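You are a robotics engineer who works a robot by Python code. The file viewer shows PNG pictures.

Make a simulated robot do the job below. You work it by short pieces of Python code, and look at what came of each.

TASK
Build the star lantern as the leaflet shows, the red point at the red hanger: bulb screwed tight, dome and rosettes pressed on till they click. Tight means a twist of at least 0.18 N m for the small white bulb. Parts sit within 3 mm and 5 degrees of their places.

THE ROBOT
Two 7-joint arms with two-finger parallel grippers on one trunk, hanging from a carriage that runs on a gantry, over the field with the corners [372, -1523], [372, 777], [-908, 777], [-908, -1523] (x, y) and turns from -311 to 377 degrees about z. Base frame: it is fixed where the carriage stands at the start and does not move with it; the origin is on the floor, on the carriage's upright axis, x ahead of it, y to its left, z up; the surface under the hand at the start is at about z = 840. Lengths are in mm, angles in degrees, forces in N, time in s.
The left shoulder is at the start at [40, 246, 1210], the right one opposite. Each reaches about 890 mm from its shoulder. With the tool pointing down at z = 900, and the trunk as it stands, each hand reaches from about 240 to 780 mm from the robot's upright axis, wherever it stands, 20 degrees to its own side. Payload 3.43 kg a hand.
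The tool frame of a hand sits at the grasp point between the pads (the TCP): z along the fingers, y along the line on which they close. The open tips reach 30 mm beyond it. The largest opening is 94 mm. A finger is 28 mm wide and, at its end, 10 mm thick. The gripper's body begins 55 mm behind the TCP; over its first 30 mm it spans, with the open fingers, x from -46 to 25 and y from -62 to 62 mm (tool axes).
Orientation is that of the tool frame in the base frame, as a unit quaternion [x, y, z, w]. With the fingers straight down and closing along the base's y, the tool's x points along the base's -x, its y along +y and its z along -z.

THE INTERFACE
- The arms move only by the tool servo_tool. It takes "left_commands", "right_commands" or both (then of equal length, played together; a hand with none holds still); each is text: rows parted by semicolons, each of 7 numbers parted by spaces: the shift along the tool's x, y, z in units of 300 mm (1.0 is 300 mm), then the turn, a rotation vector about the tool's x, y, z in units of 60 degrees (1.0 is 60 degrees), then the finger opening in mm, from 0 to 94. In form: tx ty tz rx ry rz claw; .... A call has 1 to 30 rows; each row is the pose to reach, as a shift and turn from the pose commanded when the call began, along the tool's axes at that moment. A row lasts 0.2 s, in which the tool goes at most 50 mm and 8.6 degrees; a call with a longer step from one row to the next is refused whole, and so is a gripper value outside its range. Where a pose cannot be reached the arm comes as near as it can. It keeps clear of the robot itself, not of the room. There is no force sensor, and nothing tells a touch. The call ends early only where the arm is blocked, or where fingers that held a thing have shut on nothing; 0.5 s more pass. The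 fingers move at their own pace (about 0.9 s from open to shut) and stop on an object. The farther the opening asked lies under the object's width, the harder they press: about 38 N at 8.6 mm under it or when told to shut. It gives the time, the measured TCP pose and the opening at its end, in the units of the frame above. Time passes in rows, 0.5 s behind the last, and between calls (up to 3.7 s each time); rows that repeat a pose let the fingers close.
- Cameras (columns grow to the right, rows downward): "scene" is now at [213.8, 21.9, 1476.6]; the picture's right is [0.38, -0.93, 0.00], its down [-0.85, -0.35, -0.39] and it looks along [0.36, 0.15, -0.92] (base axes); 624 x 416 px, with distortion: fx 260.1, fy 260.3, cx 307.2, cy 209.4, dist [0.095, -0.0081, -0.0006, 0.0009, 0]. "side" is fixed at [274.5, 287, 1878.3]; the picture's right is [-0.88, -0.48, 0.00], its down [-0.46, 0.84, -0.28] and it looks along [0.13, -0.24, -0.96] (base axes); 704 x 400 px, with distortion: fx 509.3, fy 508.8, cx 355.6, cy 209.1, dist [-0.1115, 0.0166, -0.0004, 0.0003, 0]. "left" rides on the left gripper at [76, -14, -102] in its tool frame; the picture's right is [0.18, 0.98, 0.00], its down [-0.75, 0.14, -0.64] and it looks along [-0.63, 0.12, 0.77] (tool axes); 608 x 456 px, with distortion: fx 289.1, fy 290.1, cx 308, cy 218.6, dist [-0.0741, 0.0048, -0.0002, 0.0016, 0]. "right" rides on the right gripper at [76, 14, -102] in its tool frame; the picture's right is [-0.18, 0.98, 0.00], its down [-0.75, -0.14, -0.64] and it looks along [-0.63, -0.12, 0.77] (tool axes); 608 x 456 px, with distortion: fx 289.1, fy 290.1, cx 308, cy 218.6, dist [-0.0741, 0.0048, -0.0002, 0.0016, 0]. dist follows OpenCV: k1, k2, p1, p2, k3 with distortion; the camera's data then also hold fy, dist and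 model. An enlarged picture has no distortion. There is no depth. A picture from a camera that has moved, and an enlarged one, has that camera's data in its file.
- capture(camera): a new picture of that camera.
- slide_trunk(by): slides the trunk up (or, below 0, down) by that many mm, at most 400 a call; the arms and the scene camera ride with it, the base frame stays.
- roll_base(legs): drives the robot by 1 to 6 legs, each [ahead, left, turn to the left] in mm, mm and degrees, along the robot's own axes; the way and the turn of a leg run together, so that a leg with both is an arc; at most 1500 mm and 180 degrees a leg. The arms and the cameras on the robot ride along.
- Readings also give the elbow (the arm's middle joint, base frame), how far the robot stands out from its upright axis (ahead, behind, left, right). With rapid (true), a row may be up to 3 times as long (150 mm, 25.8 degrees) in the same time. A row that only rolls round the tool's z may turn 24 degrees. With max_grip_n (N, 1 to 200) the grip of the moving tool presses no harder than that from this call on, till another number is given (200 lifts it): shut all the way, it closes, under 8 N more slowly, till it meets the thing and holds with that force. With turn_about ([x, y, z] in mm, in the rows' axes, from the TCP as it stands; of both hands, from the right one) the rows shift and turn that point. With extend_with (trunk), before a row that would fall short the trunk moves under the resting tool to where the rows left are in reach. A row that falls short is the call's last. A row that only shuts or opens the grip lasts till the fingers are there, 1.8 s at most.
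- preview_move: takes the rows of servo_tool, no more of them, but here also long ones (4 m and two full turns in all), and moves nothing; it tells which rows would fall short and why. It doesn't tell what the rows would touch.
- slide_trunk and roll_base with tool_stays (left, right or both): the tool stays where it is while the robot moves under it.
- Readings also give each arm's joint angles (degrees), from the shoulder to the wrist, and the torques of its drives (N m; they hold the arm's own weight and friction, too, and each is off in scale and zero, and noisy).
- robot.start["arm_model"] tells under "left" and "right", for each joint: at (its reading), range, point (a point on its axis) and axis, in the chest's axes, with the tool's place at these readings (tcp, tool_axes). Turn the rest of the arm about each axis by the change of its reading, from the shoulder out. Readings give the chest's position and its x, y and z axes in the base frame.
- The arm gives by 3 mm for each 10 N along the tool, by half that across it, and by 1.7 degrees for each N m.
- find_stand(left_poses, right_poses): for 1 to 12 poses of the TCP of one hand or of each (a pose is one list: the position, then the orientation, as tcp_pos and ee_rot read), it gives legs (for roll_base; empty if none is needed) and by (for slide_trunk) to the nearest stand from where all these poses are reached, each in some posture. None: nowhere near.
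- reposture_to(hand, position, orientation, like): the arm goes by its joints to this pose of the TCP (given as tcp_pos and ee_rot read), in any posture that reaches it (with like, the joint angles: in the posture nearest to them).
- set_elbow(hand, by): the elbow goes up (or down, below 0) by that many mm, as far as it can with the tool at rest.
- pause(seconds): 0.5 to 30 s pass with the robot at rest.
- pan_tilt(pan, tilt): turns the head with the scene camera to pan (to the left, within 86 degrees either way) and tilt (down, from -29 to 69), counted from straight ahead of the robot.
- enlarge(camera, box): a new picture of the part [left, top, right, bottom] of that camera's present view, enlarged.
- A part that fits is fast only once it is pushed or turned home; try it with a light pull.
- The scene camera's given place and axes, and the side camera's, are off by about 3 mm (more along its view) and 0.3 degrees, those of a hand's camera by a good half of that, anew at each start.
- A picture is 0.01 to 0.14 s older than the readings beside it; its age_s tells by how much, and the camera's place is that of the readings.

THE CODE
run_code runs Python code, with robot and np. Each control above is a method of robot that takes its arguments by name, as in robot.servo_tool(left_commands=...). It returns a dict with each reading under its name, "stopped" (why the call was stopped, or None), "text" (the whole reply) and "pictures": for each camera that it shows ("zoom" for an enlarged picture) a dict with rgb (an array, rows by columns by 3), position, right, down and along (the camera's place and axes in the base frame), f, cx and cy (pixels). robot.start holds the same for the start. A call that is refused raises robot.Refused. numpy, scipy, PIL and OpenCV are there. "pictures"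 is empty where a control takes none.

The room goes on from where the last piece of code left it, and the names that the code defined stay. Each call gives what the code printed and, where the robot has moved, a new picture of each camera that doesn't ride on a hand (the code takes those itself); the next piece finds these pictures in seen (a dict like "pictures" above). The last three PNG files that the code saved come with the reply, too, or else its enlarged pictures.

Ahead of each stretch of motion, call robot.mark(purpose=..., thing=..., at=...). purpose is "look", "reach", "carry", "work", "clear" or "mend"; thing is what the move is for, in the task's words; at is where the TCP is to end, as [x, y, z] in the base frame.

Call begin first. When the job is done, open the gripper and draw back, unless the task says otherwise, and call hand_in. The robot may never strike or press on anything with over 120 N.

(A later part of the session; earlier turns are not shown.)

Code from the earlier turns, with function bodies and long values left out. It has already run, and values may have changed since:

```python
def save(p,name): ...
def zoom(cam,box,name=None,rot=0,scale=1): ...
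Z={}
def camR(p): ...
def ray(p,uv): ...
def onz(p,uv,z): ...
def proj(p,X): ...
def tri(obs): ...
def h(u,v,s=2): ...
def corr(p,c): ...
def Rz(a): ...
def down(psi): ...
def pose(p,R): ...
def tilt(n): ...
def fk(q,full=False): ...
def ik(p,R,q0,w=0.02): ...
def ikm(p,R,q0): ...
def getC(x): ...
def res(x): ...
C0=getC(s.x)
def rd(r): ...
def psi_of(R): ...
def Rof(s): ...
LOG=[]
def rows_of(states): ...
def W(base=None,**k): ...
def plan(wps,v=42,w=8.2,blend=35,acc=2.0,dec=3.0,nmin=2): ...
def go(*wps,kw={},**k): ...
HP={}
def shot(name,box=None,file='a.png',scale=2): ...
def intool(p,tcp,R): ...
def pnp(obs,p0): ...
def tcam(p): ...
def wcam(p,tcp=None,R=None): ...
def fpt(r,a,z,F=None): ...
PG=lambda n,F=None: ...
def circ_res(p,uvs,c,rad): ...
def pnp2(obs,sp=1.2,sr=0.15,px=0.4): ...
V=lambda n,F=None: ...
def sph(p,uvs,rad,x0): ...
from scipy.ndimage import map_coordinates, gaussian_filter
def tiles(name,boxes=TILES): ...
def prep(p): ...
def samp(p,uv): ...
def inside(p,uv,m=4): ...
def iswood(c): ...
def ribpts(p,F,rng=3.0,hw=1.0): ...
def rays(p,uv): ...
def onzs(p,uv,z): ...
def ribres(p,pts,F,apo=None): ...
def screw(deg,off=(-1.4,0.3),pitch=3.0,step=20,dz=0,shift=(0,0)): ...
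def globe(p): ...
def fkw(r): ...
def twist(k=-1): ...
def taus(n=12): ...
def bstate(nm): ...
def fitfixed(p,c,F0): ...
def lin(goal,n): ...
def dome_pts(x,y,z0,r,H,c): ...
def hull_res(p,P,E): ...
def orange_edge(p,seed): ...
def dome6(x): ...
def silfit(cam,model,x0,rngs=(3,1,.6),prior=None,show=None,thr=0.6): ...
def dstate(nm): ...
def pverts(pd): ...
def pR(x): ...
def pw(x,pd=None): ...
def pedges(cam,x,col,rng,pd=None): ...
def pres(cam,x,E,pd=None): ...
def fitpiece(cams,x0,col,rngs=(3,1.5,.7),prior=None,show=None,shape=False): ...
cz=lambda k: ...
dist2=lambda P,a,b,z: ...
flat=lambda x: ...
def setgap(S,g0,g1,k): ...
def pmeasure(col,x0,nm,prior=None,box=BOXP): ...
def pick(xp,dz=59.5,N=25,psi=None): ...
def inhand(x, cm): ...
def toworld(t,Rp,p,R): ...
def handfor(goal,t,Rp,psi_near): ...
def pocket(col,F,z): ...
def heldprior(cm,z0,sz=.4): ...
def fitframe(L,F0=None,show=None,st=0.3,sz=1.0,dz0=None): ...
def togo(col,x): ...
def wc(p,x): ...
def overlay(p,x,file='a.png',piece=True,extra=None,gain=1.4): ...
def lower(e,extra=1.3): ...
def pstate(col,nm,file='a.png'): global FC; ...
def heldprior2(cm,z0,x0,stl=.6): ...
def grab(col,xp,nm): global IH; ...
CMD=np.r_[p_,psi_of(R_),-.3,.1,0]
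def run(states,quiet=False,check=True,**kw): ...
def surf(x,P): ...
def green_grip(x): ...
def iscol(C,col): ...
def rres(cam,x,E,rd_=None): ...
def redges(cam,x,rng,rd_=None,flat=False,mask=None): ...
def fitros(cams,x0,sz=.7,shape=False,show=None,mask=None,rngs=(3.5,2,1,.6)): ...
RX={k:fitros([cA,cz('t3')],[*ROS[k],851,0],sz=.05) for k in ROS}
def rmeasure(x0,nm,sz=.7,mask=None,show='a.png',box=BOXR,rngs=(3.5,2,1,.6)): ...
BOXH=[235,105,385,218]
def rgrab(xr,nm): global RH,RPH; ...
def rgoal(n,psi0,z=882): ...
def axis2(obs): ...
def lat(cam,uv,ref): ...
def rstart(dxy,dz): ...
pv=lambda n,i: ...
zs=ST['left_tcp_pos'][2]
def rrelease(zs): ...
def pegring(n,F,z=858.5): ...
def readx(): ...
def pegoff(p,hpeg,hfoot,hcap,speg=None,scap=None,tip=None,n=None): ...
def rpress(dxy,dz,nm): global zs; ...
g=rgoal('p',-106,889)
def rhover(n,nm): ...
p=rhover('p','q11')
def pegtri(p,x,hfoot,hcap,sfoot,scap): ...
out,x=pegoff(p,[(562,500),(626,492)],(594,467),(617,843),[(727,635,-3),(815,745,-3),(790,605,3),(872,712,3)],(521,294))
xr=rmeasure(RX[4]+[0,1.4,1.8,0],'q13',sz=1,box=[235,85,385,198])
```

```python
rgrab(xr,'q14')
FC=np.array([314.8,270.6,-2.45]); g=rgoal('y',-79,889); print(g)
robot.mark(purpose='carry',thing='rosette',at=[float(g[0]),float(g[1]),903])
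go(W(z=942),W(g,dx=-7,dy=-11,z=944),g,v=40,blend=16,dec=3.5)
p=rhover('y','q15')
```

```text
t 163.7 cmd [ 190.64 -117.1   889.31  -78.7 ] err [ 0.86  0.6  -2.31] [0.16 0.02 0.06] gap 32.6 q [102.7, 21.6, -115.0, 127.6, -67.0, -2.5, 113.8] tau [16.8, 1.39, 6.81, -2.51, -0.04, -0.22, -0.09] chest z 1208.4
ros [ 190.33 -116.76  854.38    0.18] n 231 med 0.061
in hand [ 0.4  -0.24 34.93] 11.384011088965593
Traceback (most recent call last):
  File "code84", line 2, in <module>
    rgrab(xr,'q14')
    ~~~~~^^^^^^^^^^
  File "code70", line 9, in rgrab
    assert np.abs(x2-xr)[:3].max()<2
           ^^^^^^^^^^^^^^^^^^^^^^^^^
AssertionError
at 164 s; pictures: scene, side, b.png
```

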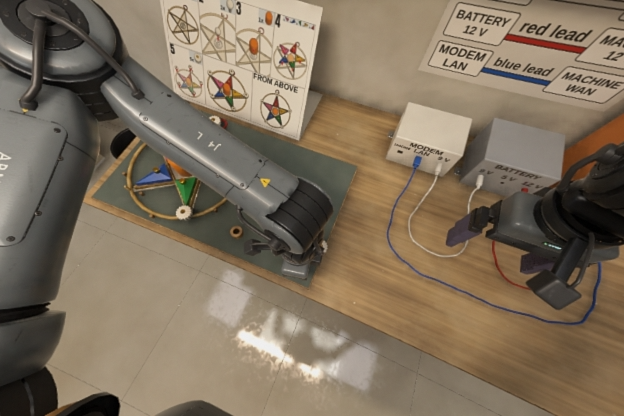

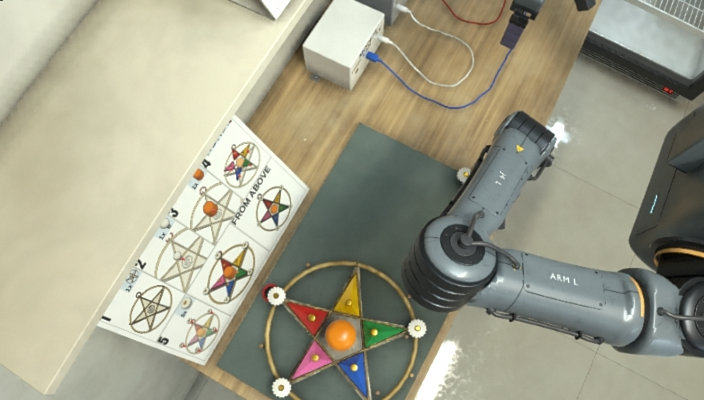

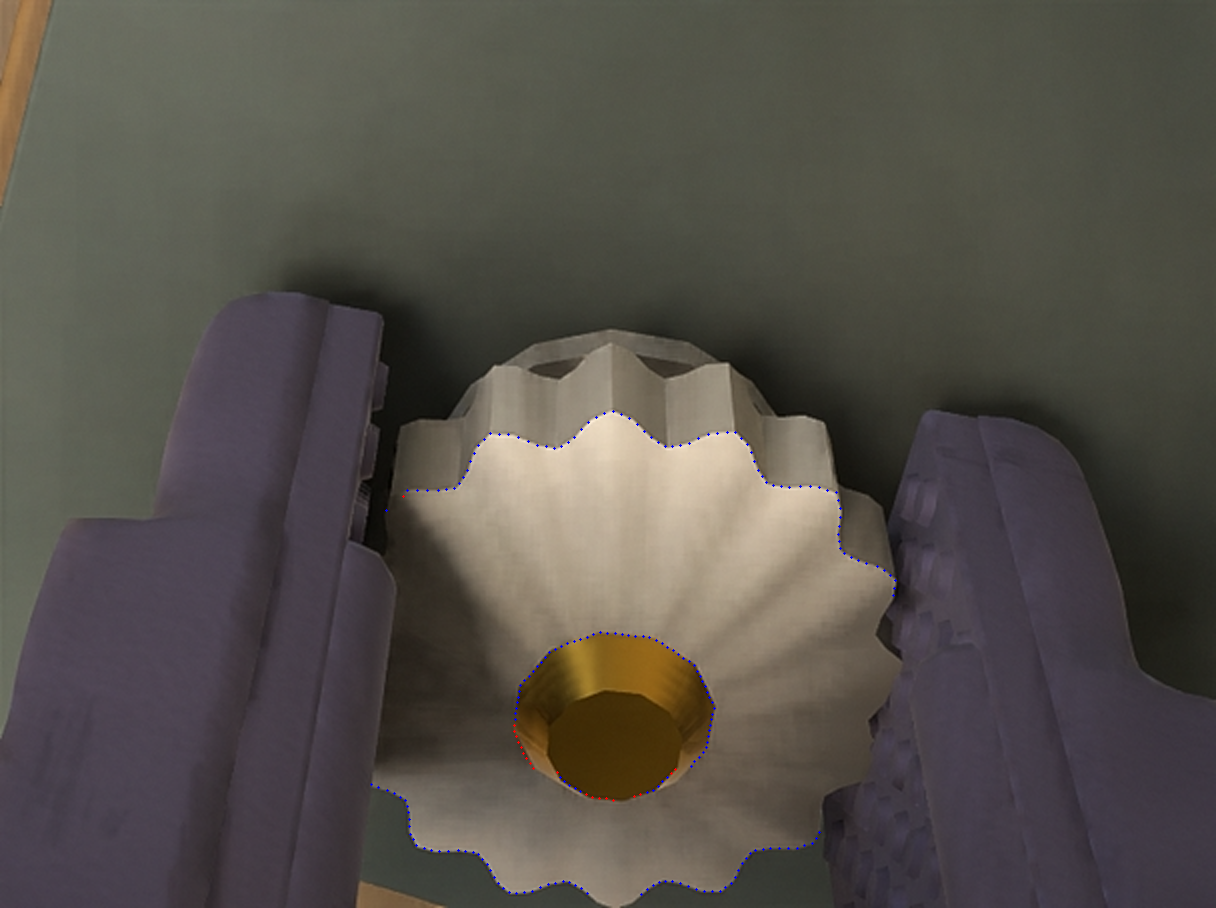

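```python
RH=np.array([.2,-.2,35.3])
FC=np.array([314.8,270.6,-2.45]); g=rgoal('y',-79,889); print(g)
robot.mark(purpose='carry',thing='rosette',at=[float(g[0]),float(g[1]),902])
go(W(z=942),W(g,dx=-7,dy=-11,z=944),g,v=40,blend=16,dec=3.5)
p=rhover('y','q15')
```

```text
[354.6  128.24 924.3  -81.33   0.     0.     0.  ]
t 166.4 cmd [354.6  128.24 924.3  -81.33] err [ 0.9   1.56 -1.2 ] [0.15 0.17 0.09] gap 32.6 q [112.3, 49.7, -126.1, 100.9, -69.2, 10.5, 57.1] tau [19.18, -2.09, 7.77, -4.03, -0.07, -0.24, 0.0] chest z 1210.4
at 166 s; pictures: scene, side, a.png, c.png
```

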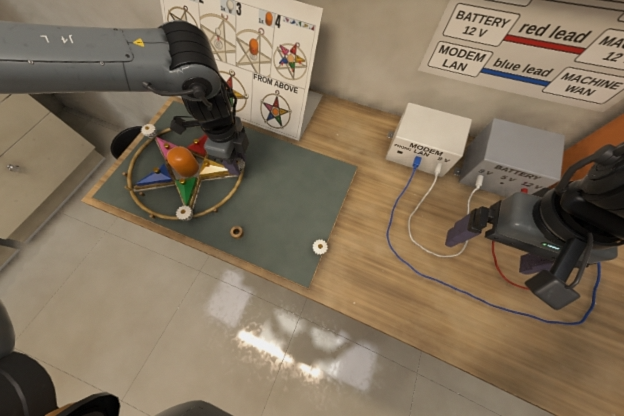

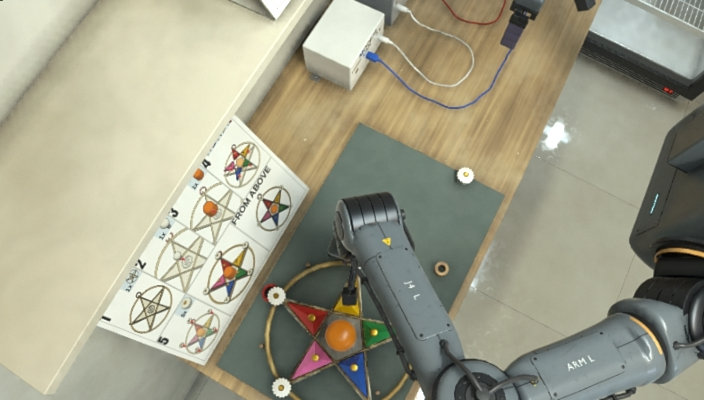

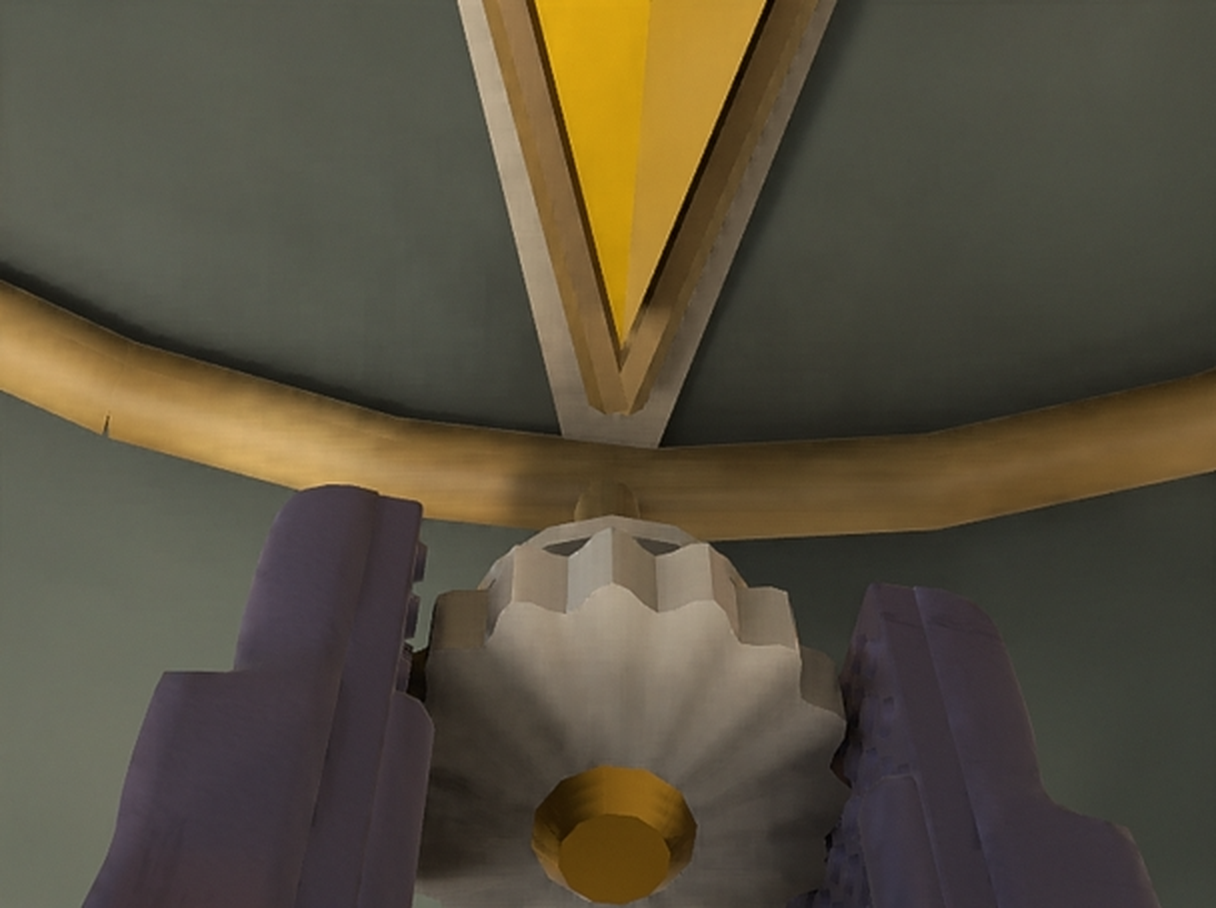

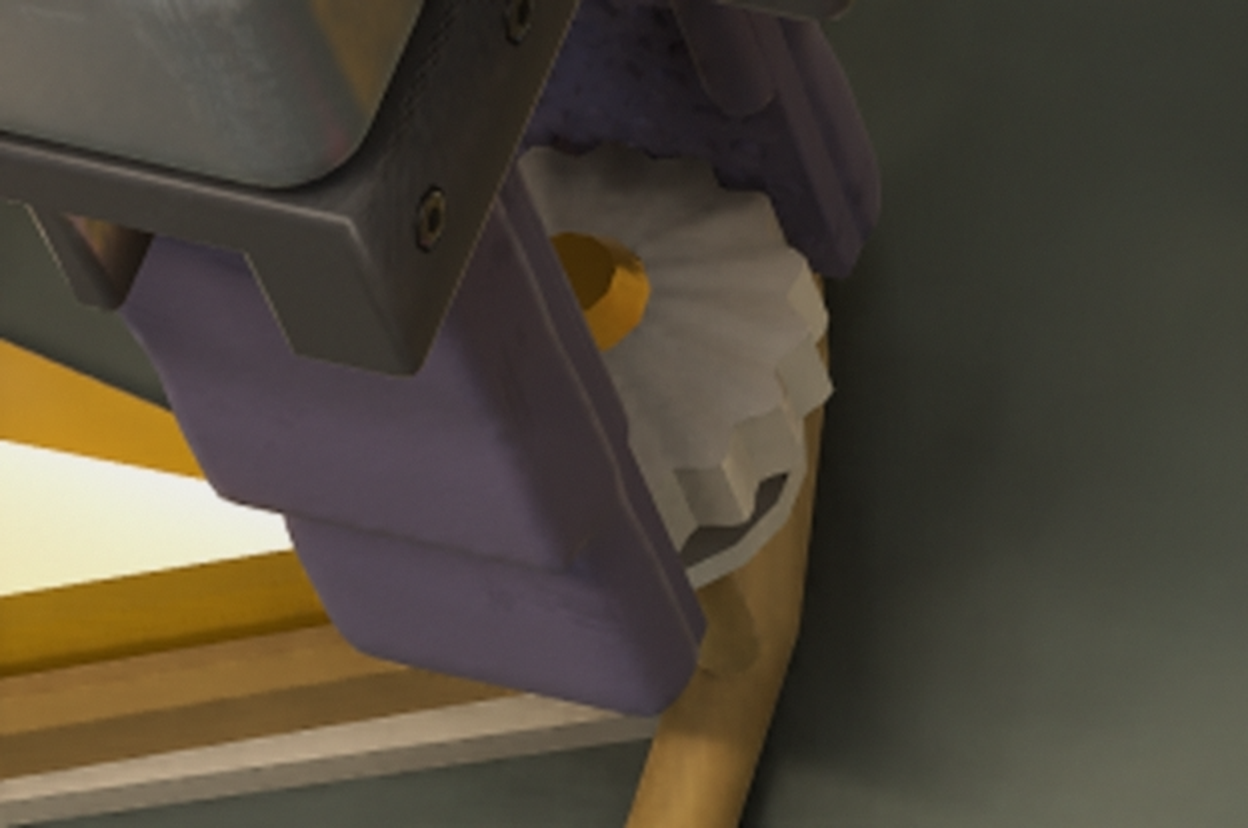

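```python
out,x=pegoff(p,[(575,513),(639,512)],(608,480),(614,859),[(735,585,3),(755,632,3)],(568,276),(616,410),'y')
assert np.ptp(out,axis=0).max()<1.5
d_=np.mean(out,0); print(d_)
rpress(d_,x[3],'q16')
```

```text
hand lat [-3.31  2.66] cap 0.03
by foot [-0.13 -0.58]
scene lat [0.42 0.48] cap -0.4
by crossing [-0.58  0.63] angle 61.0
by rib tip [-0.19 -0.62]
[-0.3  -0.19]
t 167.7 cmd [354.3  128.05 906.7  -81.33] err [ 0.8   0.45 -0.7 ] [0.24 0.1  0.09] gap 32.6 q [110.0, 49.4, -126.3, 100.4, -67.5, 9.0, 57.1] tau [19.16, -1.79, 7.76, -3.55, 0.04, -0.21, -0.08] chest z 1210.3
held up by 0.7
t 168.7 cmd [354.3  128.05 895.   -81.33] err [1.9  0.05 7.3 ] [0.31 0.19 0.09] gap 32.6 q [109.4, 49.1, -126.1, 100.0, -67.4, 8.9, 57.1] tau [10.77, -2.26, 4.65, -4.96, 1.53, -1.22, -0.06] chest z 1211.8
foot z 867.0
t 169.6 cmd [354.3  128.05 907.3  -81.33] err [ 0.5  -0.15 -3.2 ] [ 0.09 -0.07  0.01] gap 32.6 q [109.7, 49.5, -125.8, 100.4, -67.6, 8.6, 57.0] tau [20.44, -2.09, 9.33, -3.72, 0.14, 0.14, -0.01] chest z 1209.7
at 170 s; pictures: scene, side, a.png
```

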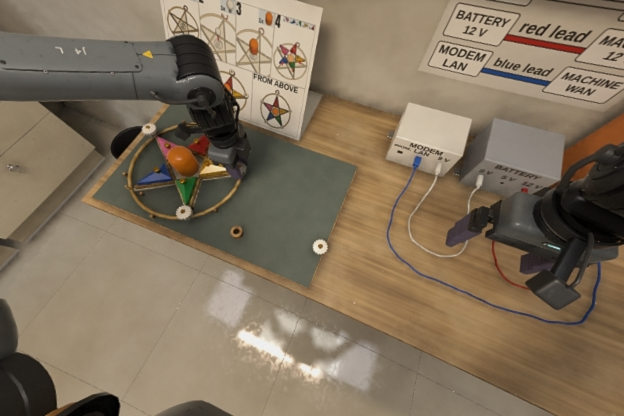

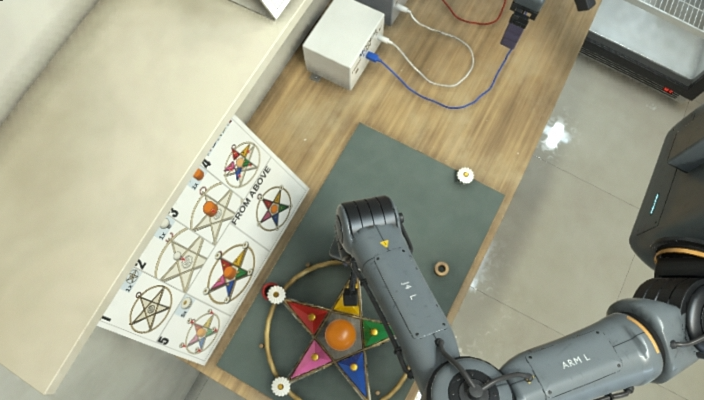

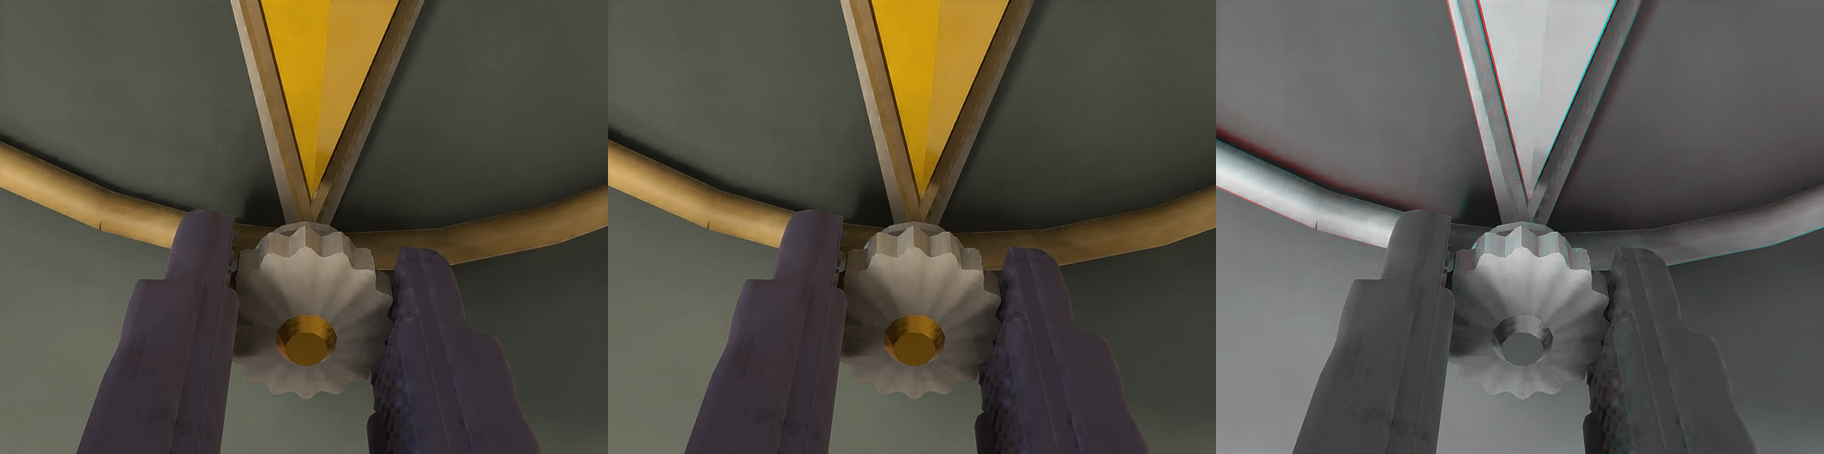

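```python
def shift(a,b,box):
    x0,y0,x1,y1=box; f=lambda q:gaussian_filter((q['rgb'][y0:y1,x0:x1,0].astype(np.float32)-q['rgb'][y0:y1,x0:x1,2])/(q['rgb'][y0:y1,x0:x1].astype(np.float32).sum(-1)+10),1)
    A,B=f(a),f(b); from scipy.ndimage import shift as shf
    ds=np.arange(-8,8,.1); return ds[np.argmin([np.mean((A-shf(B,(-d_,0),order=1,mode='nearest'))[8:-8]**2) for d_ in ds])].round(1)
for nm in ('q8','q16'): print(nm,'hoop shift px',shift(HP[nm+'a'],HP[nm+'b'],[460,200,520,290]),shift(HP[nm+'a'],HP[nm+'b'],[110,170,165,270]))
c=wcam(HP['q16b']); P=fpt(147.6,-72+17,858,FC); print('px per mm of parting',(proj(c,P-[0,0,1])-proj(c,P)))
for k in (-3,-2,-1): print(fkw(LOG[k][1])[0],LOG[k][1]['left_tcp_pos'])
zoom('scene',[215,150,265,200],'a.png',scale=1.5)
pb_=PG('b',FC)
T_=[W(z=945),W(p=[243,-146,920],psi=-49.5),W(p=[243,-146,890],psi=-49.5),W(p=[243,-146,945],psi=-49.5),W(p=[228,30,950],psi=-45),W(p=[215,190,955],psi=-41),W(p=[207,280,945],psi=-38),W(p=[pb_[0],pb_[1]-10,940],psi=-36),W(p=[pb_[0],pb_[1],925],psi=-36),W(p=[pb_[0],pb_[1],895],psi=-36),W(p=[pb_[0],pb_[1],945],psi=-36)]
print(robot.preview_move(left_commands=rows_of(T_))['text'])
for dzt in (0,60,100):
    for z in (895,945): print(dzt,z,ikm(Rz(.33).T@(np.array([*pb_[:2],z])-[-131.6,-205.6,1210+dzt]),down(-36.3),np.array([115,85,-128,100,-75,5,70.])))
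```

```text
q8 hoop shift px 0.4 1.2
q16 hoop shift px 0.9 -1.0
px per mm of parting [[-0.9  -1.95]]
[354.92 128.61 904.36] [355.1, 128.5, 906.0]
[355.55 127.57 901.23] [356.2, 128.1, 902.3]
[356.07 127.9  904.48] [354.8, 127.9, 904.1]
left hand would fall short: row 7, 8, 9, 10, 11 (row 7: joint 3, 5 at its end (1 is at the shoulder); short by 47.0 mm and 2.0 degrees; another posture of the arm reaches the last pose; with extend_with the robot looks for a place from which the rows are in reach)
0 895 (array([ 27.38,  94.83, -40.3 , 103.67, -76.54,   1.16,  64.8 ]), np.float64(0.005343535512708822))
0 945 (array([  3.9 , 108.46, -21.47, 107.75, -68.  ,  12.4 ,  69.73]), np.float64(0.0013682786556278462))
60 895 (array([  9.13,  90.75, -29.75,  99.8 , -69.54,  -2.7 ,  62.75]), np.float64(0.0028068672144948995))
60 945 (array([ 31.55,  93.85, -45.32, 103.06, -75.91,   0.13,  64.35]), np.float64(0.04916563698780705))
100 895 (array([ 52.35,  87.64, -78.39,  96.36, -64.27,  -4.21,  61.28]), np.float64(0.0008542094091516711))
100 945 (array([ 25.41,  91.34, -44.61, 100.53, -70.91,  -2.25,  63.07]), np.float64(0.0024168024528084665))
at 170 s; pictures: scene, side, a.png
```

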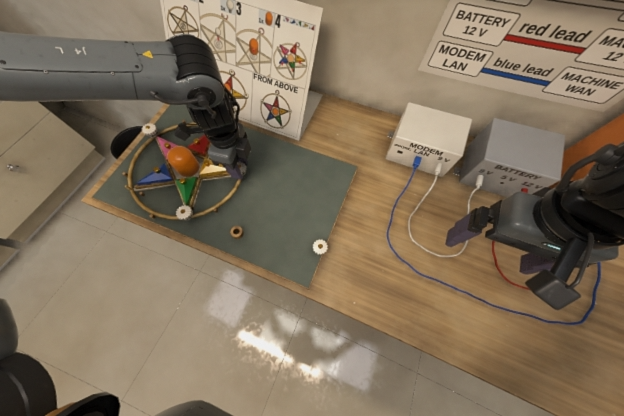

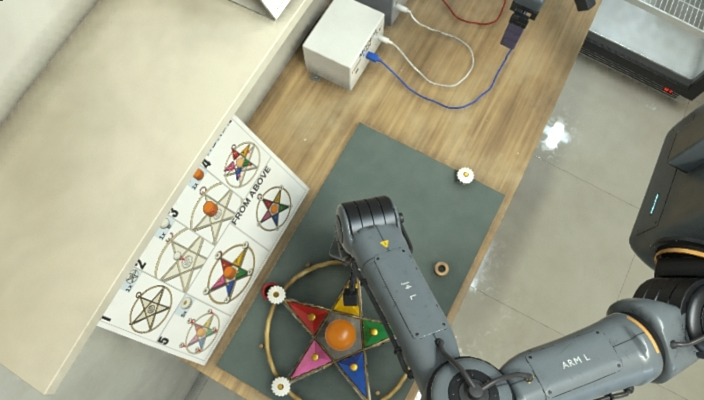

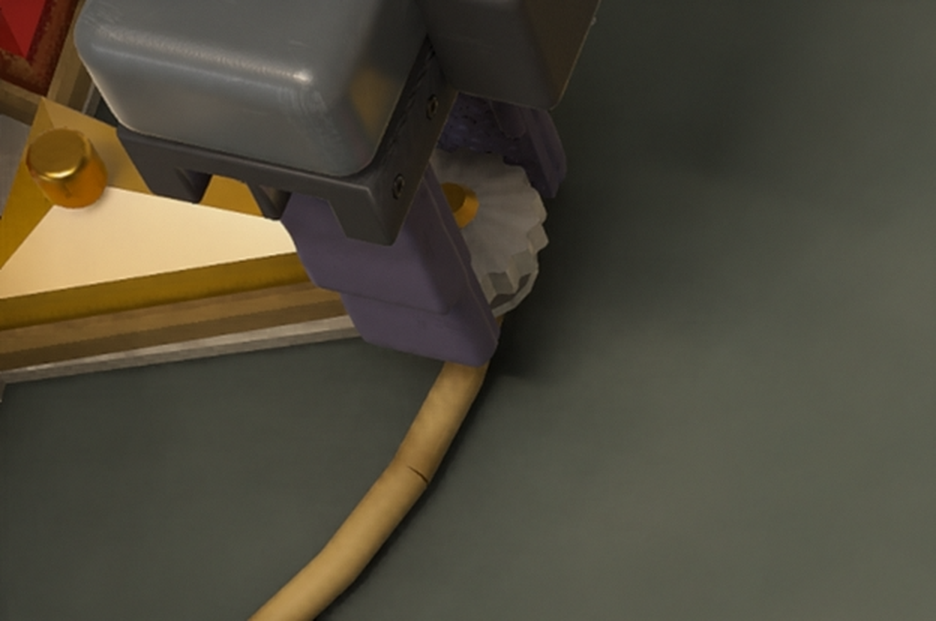

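```python
rrelease(zs)
robot.mark(purpose='reach',thing='rosette',at=[243.1,-146,888])
go(W(z=948),W(p=[249,-130,944],psi=-51),W(p=[242.8,-145,916],psi=-49.5),v=42,blend=16,dec=3.5)
xr=rmeasure(RX[5]+[-.3,.8,1.8,0],'q17',sz=1,box=[235,85,385,198])
Z['dF']=zoom('side',[255,255,425,400]); print(fitfixed(Z['dF'],C0['d'],[315,269.5,-2.7]))
```

```text
t 173.3 cmd [ 242.8 -145.   916.   -49.5] err [ 1.7 -1.  -2.2] [ 0.11 -0.3  -0.04] gap 49.4 q [105.9, 17.8, -113.3, 117.3, -67.1, 5.0, 137.7] tau [18.0, 1.81, 7.61, -3.29, 0.0, -0.22, -0.09] chest z 1209.2
ros [ 241.99 -144.84  853.97    6.8 ] n 325 med 0.045
(array([315.88, 268.87,  -2.77]), 227, np.float64(0.23))
at 173 s; pictures: scene, side, a.png
```

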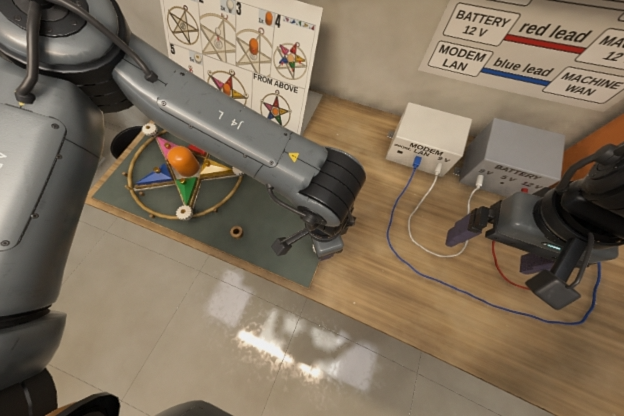

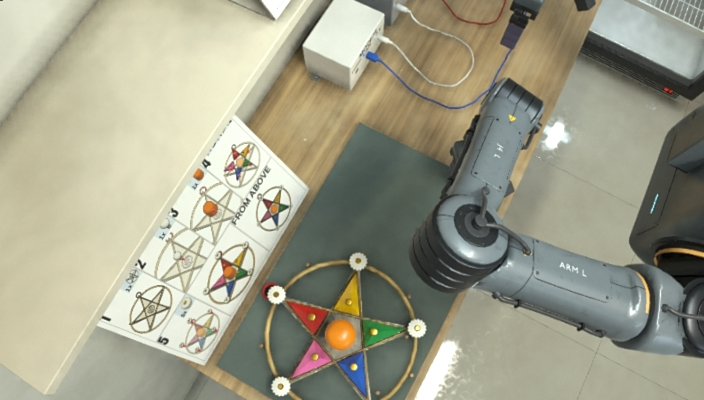

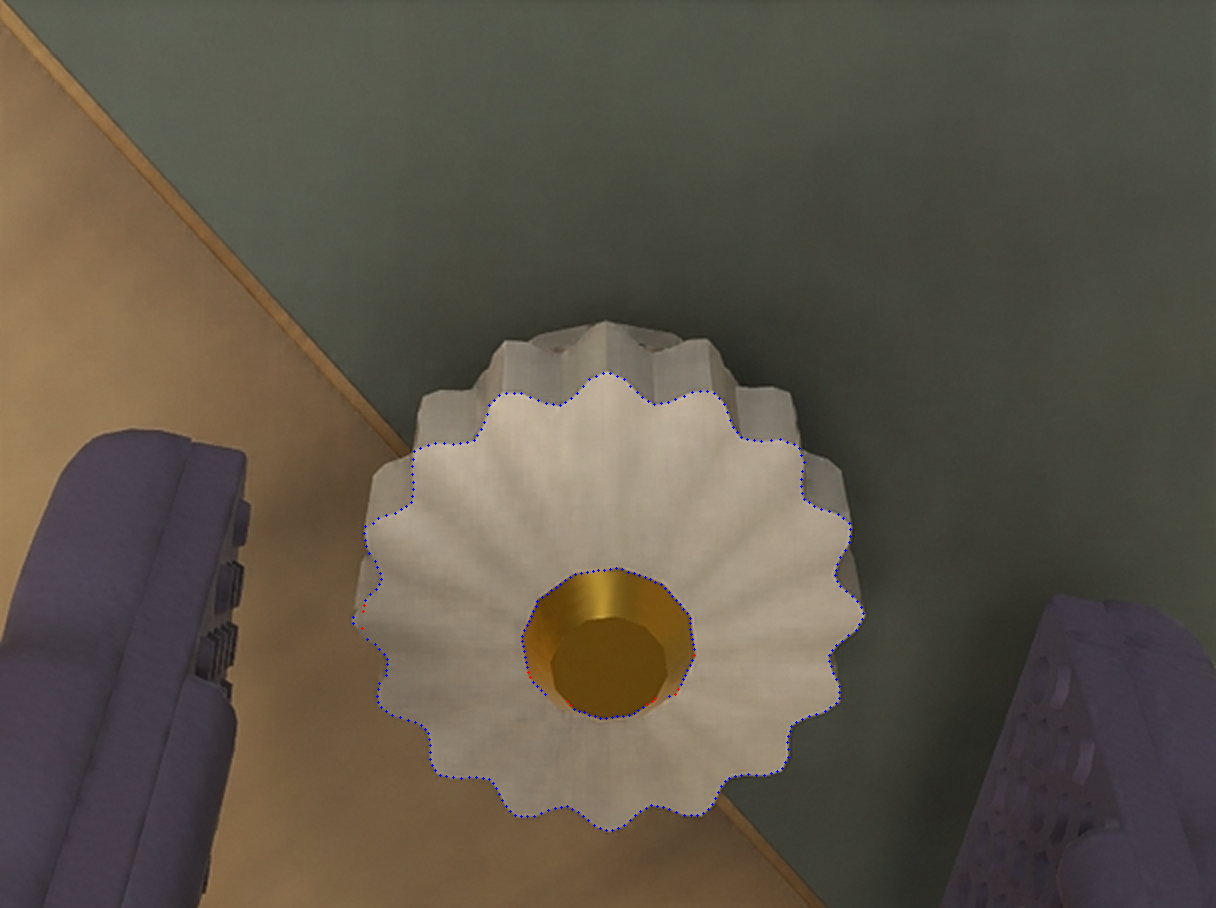

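```python
rgrab(xr,'q18')
FC=np.array([315.8,269.5,-2.75]); g=rgoal('b',-38,890); print(g)
robot.mark(purpose='carry',thing='rosette',at=[float(g[0]),float(g[1]),903])
ra=go(W(z=955),v=30,dec=2)
rb=robot.roll_base(legs=[[-25,300,0]]); ST=rb; print(rb['text']); assert not rb['stopped']
dh=rb['robot x, y, heading'][2]-ra['robot x, y, heading'][2]; Rm=Rz(dh)[:2,:2]
tt_=np.mean([np.array(rb[k][:2])-Rm@np.array(ra[k][:2]) for k in ('left_tcp_pos','right_tcp_pos','left_elbow','right_elbow','chest position','robot x, y, heading')],0)
CMD[:2]=Rm@CMD[:2]+tt_; CMD[3]+=dh; print(CMD)
go(W(g,dx=1,dy=-12,z=950),g,v=38,blend=16,dec=3.5)
p=rhover('b','q19')
```

```text
t 175.9 cmd [ 241.99 -144.84  890.97  -49.5 ] err [ 0.61 -1.26 -1.77] [ 0.06 -0.41 -0.04] gap 32.4 q [103.0, 17.2, -114.9, 116.2, -65.9, 1.9, 136.9] tau [18.77, 1.65, 7.74, -2.94, -0.1, -0.2, -0.08] chest z 1209.2
ros [ 242.18 -145.2   853.16    6.86] n 209 med 0.08
in hand [-0.4  -0.08 37.81] 11.362259336683742
[200.42 362.19 927.81 -36.61   0.     0.     0.  ]
t 177.2 cmd [ 241.99 -144.84  955.    -49.5 ] err [-0.49 -1.06 -0.4 ] [ 0.06 -0.41 -0.04] gap 32.4 q [110.1, 19.2, -110.0, 119.5, -69.4, 9.9, 139.0] tau [17.92, 1.91, 7.3, -4.1, -0.23, -0.03, -0.05] chest z 1209.8
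time_s: 179.5
left_tcp_pos: [216.9, 154.2, 952.5]
left_ee_rot: [0.42, 0.908, 0.001, 0.002]
left_finger_gap: 32.4
left_joint angles: [110.1, 19.2, -110.0, 119.4, -69.4, 9.9, 138.9]
left_joint torques: [18.55, 2.08, 7.19, -3.94, -0.01, -0.21, -0.08]
left_elbow: [194.0, 425.3, 1311.6]
right_tcp_pos: [264.0, -98.0, 1087.5]
right_ee_rot: [-0.002, 1.0, 0.0, 0.0]
right_finger_gap: 94.1
right_joint angles: [125.2, 40.6, -107.2, 117.5, -83.7, 26.2, 164.4]
right_joint torques: [17.06, -2.95, 6.37, -3.76, 0.29, 0.14, 0.05]
right_elbow: [120.0, -348.8, 1361.0]
trunk travel left (down, up): [-522.0, 259.0]
robot x, y, heading: [-158.8, 94.0, 0.2]
stands out: [470.0, 94.0, 399.0, 518.0]
chest position: [-157.8, 92.8, 1210.2]
chest axes: [[1.0, 0.0044, 0.0], [-0.0044, 1.0, 0.0002], [0.0, -0.0002, 1.0]]
head pan, tilt: [22.1, 67.1]
[216.49 154.67 955.   -49.5    0.     0.     0.  ]
t 182.3 cmd [200.42 362.19 927.81 -36.61] err [ 0.18 -1.99 -0.81] [ 0.22 -0.07 -0.33] gap 32.4 q [113.5, 55.6, -121.8, 131.3, -72.6, 1.8, 125.2] tau [14.55, -2.53, 7.11, -3.08, -0.16, -0.12, 0.0] chest z 1209.9
at 182 s; pictures: scene, side, b.png, a.png, c.png
```

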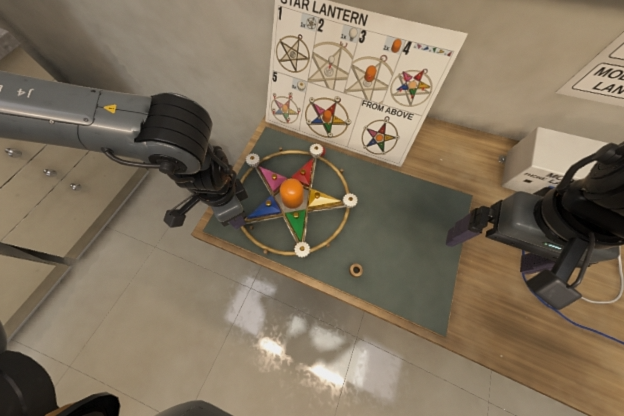

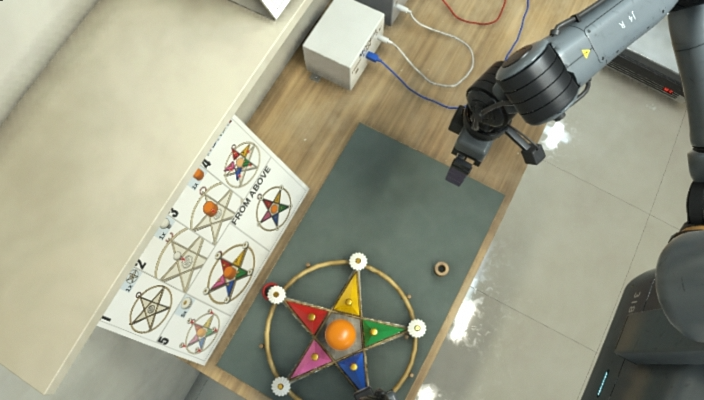

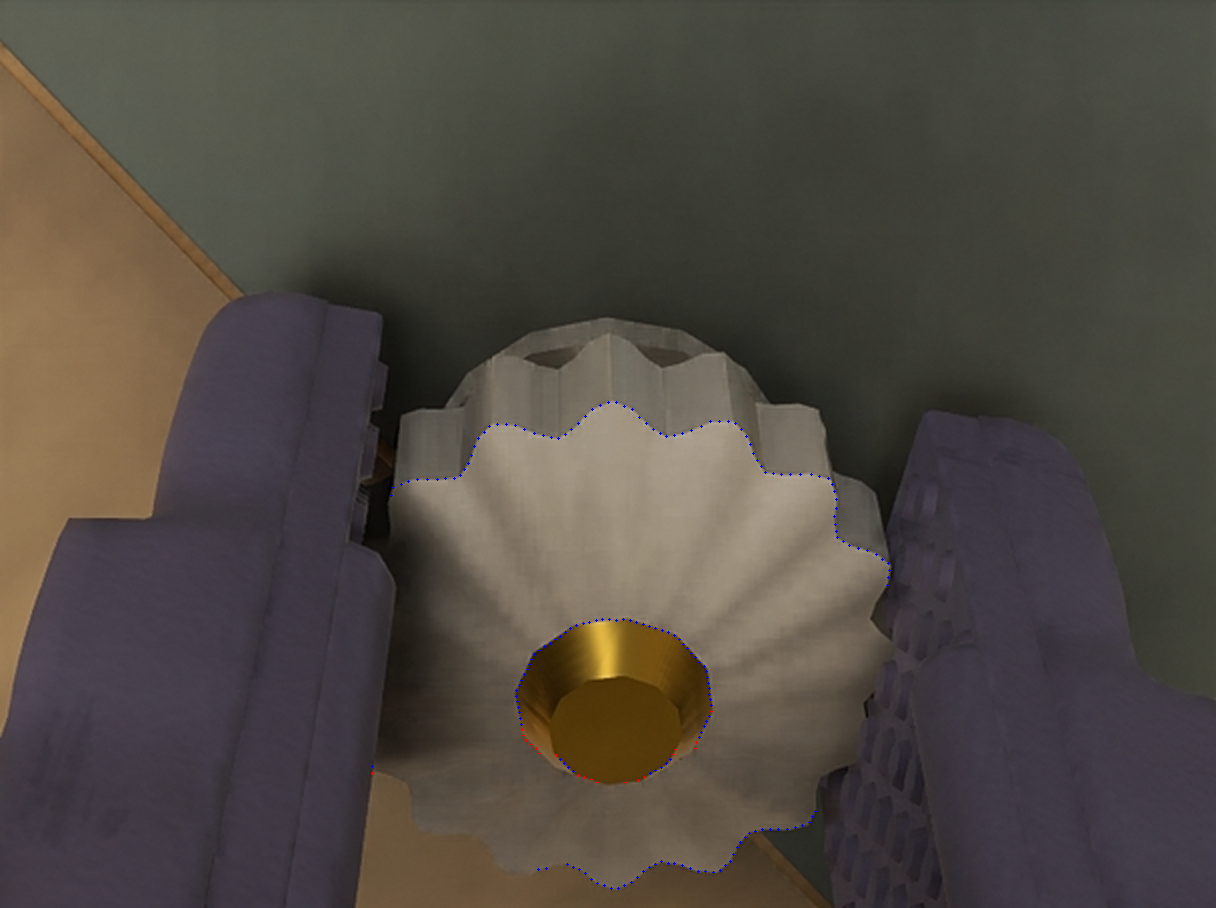

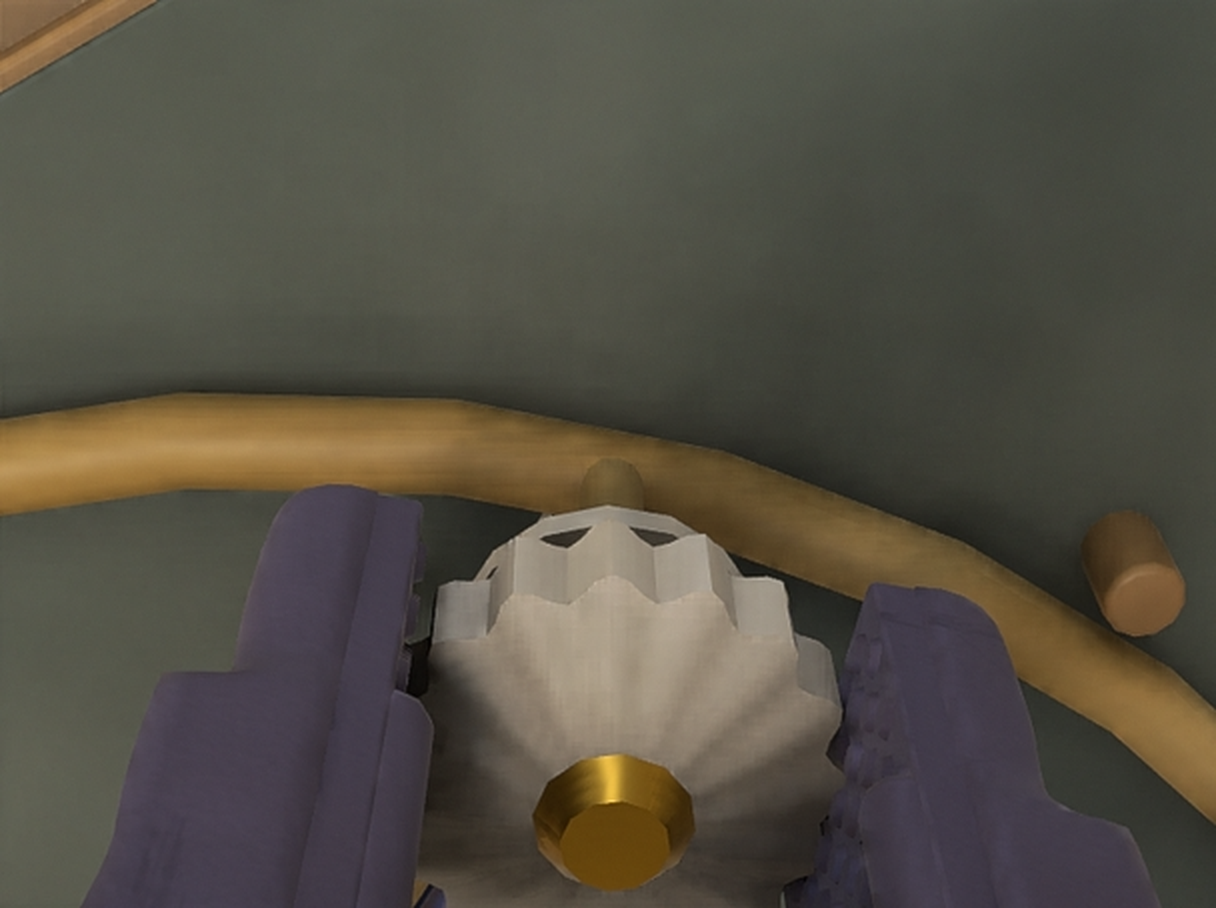

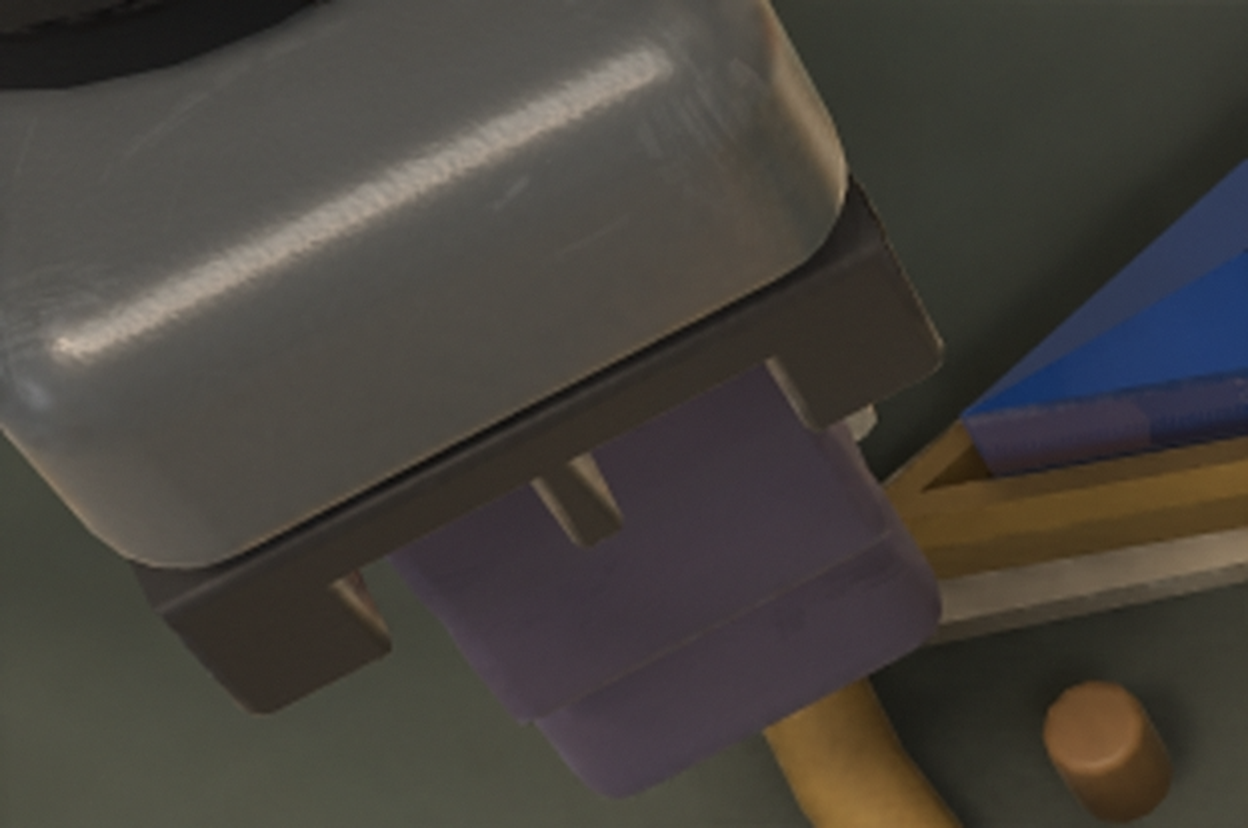

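```python
out,x=pegoff(p,[(580,500),(644,500)],(612,459),(614,845))
assert np.linalg.norm(out[0])<2.5
rpress(out[0],x[3],'q20')
print('hoop shift px',shift(HP['q20a'],HP['q20b'],[40,190,150,275]))
```

```text
hand lat [-2.76  3.32] cap -0.07
by foot [-0.3   0.44]
t 183.6 cmd [200.12 362.63 909.01 -36.61] err [ 3.98 -1.83  7.49] [-0.04 -0.11 -0.37] gap 32.6 q [111.7, 55.3, -122.0, 130.4, -71.5, 0.3, 124.5] tau [8.03, -2.01, 1.61, -3.66, -0.28, -0.88, -0.02] chest z 1209.6
held up by 8.7
Traceback (most recent call last):
  File "code90", line 4, in <module>
    rpress(out[0],x[3],'q20')
    ~~~~~~^^^^^^^^^^^^^^^^^^^
  File "code78", line 4, in rpress
    err=rstart(dxy,dz); assert err<3.3
                               ^^^^^^^
AssertionError
at 184 s; pictures: scene, side
```

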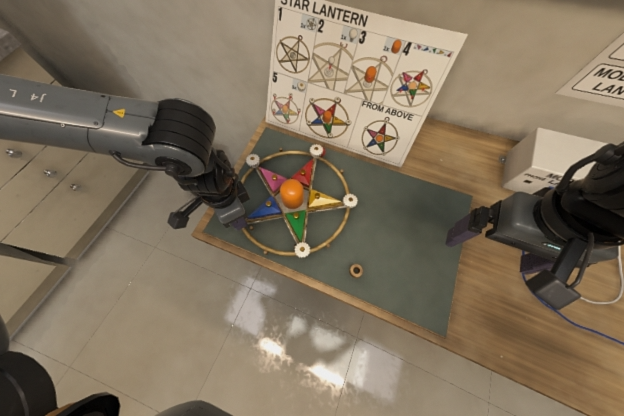

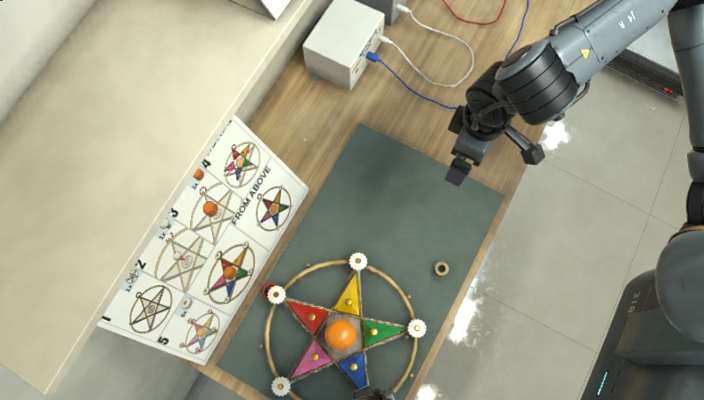

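```python
pB=shot('q21',[220,70,400,205],'a.png')
xx=rmeasure(np.r_[CMD[:3]+Rof(CMD)@RH,0],'q21h',mask=CMD[3],show='b.png',box=BOXH,rngs=(2,1.5,1,.6),sz=3); print(Rof(CMD).T@(xx[:3]-CMD[:3]))
for k in (-2,-1): print(fk(LOG[k][1]['left_joint angles'])[0],LOG[k][1]['left_tcp_pos'],LOG[k][0][:3])
print(HP['q19']['position'],pB['position'])
Z['tt']=zoom('scene',[222,198,262,234],'c.png',scale=2)
```

```text
ros [201.67 361.65 869.26  -2.75] n 217 med 0.131
[-1.83  0.13 39.75]
[ 359.68  265.69 -282.37] [200.6, 360.2, 927.0] [200.42 362.19 927.81]
[ 361.55  264.29 -293.02] [204.1, 360.8, 916.5] [200.12 362.63 909.01]
[ 131.7  394.5 1030.3] [ 133.   394.  1018.9]
at 184 s; pictures: a.png, b.png, c.png
```

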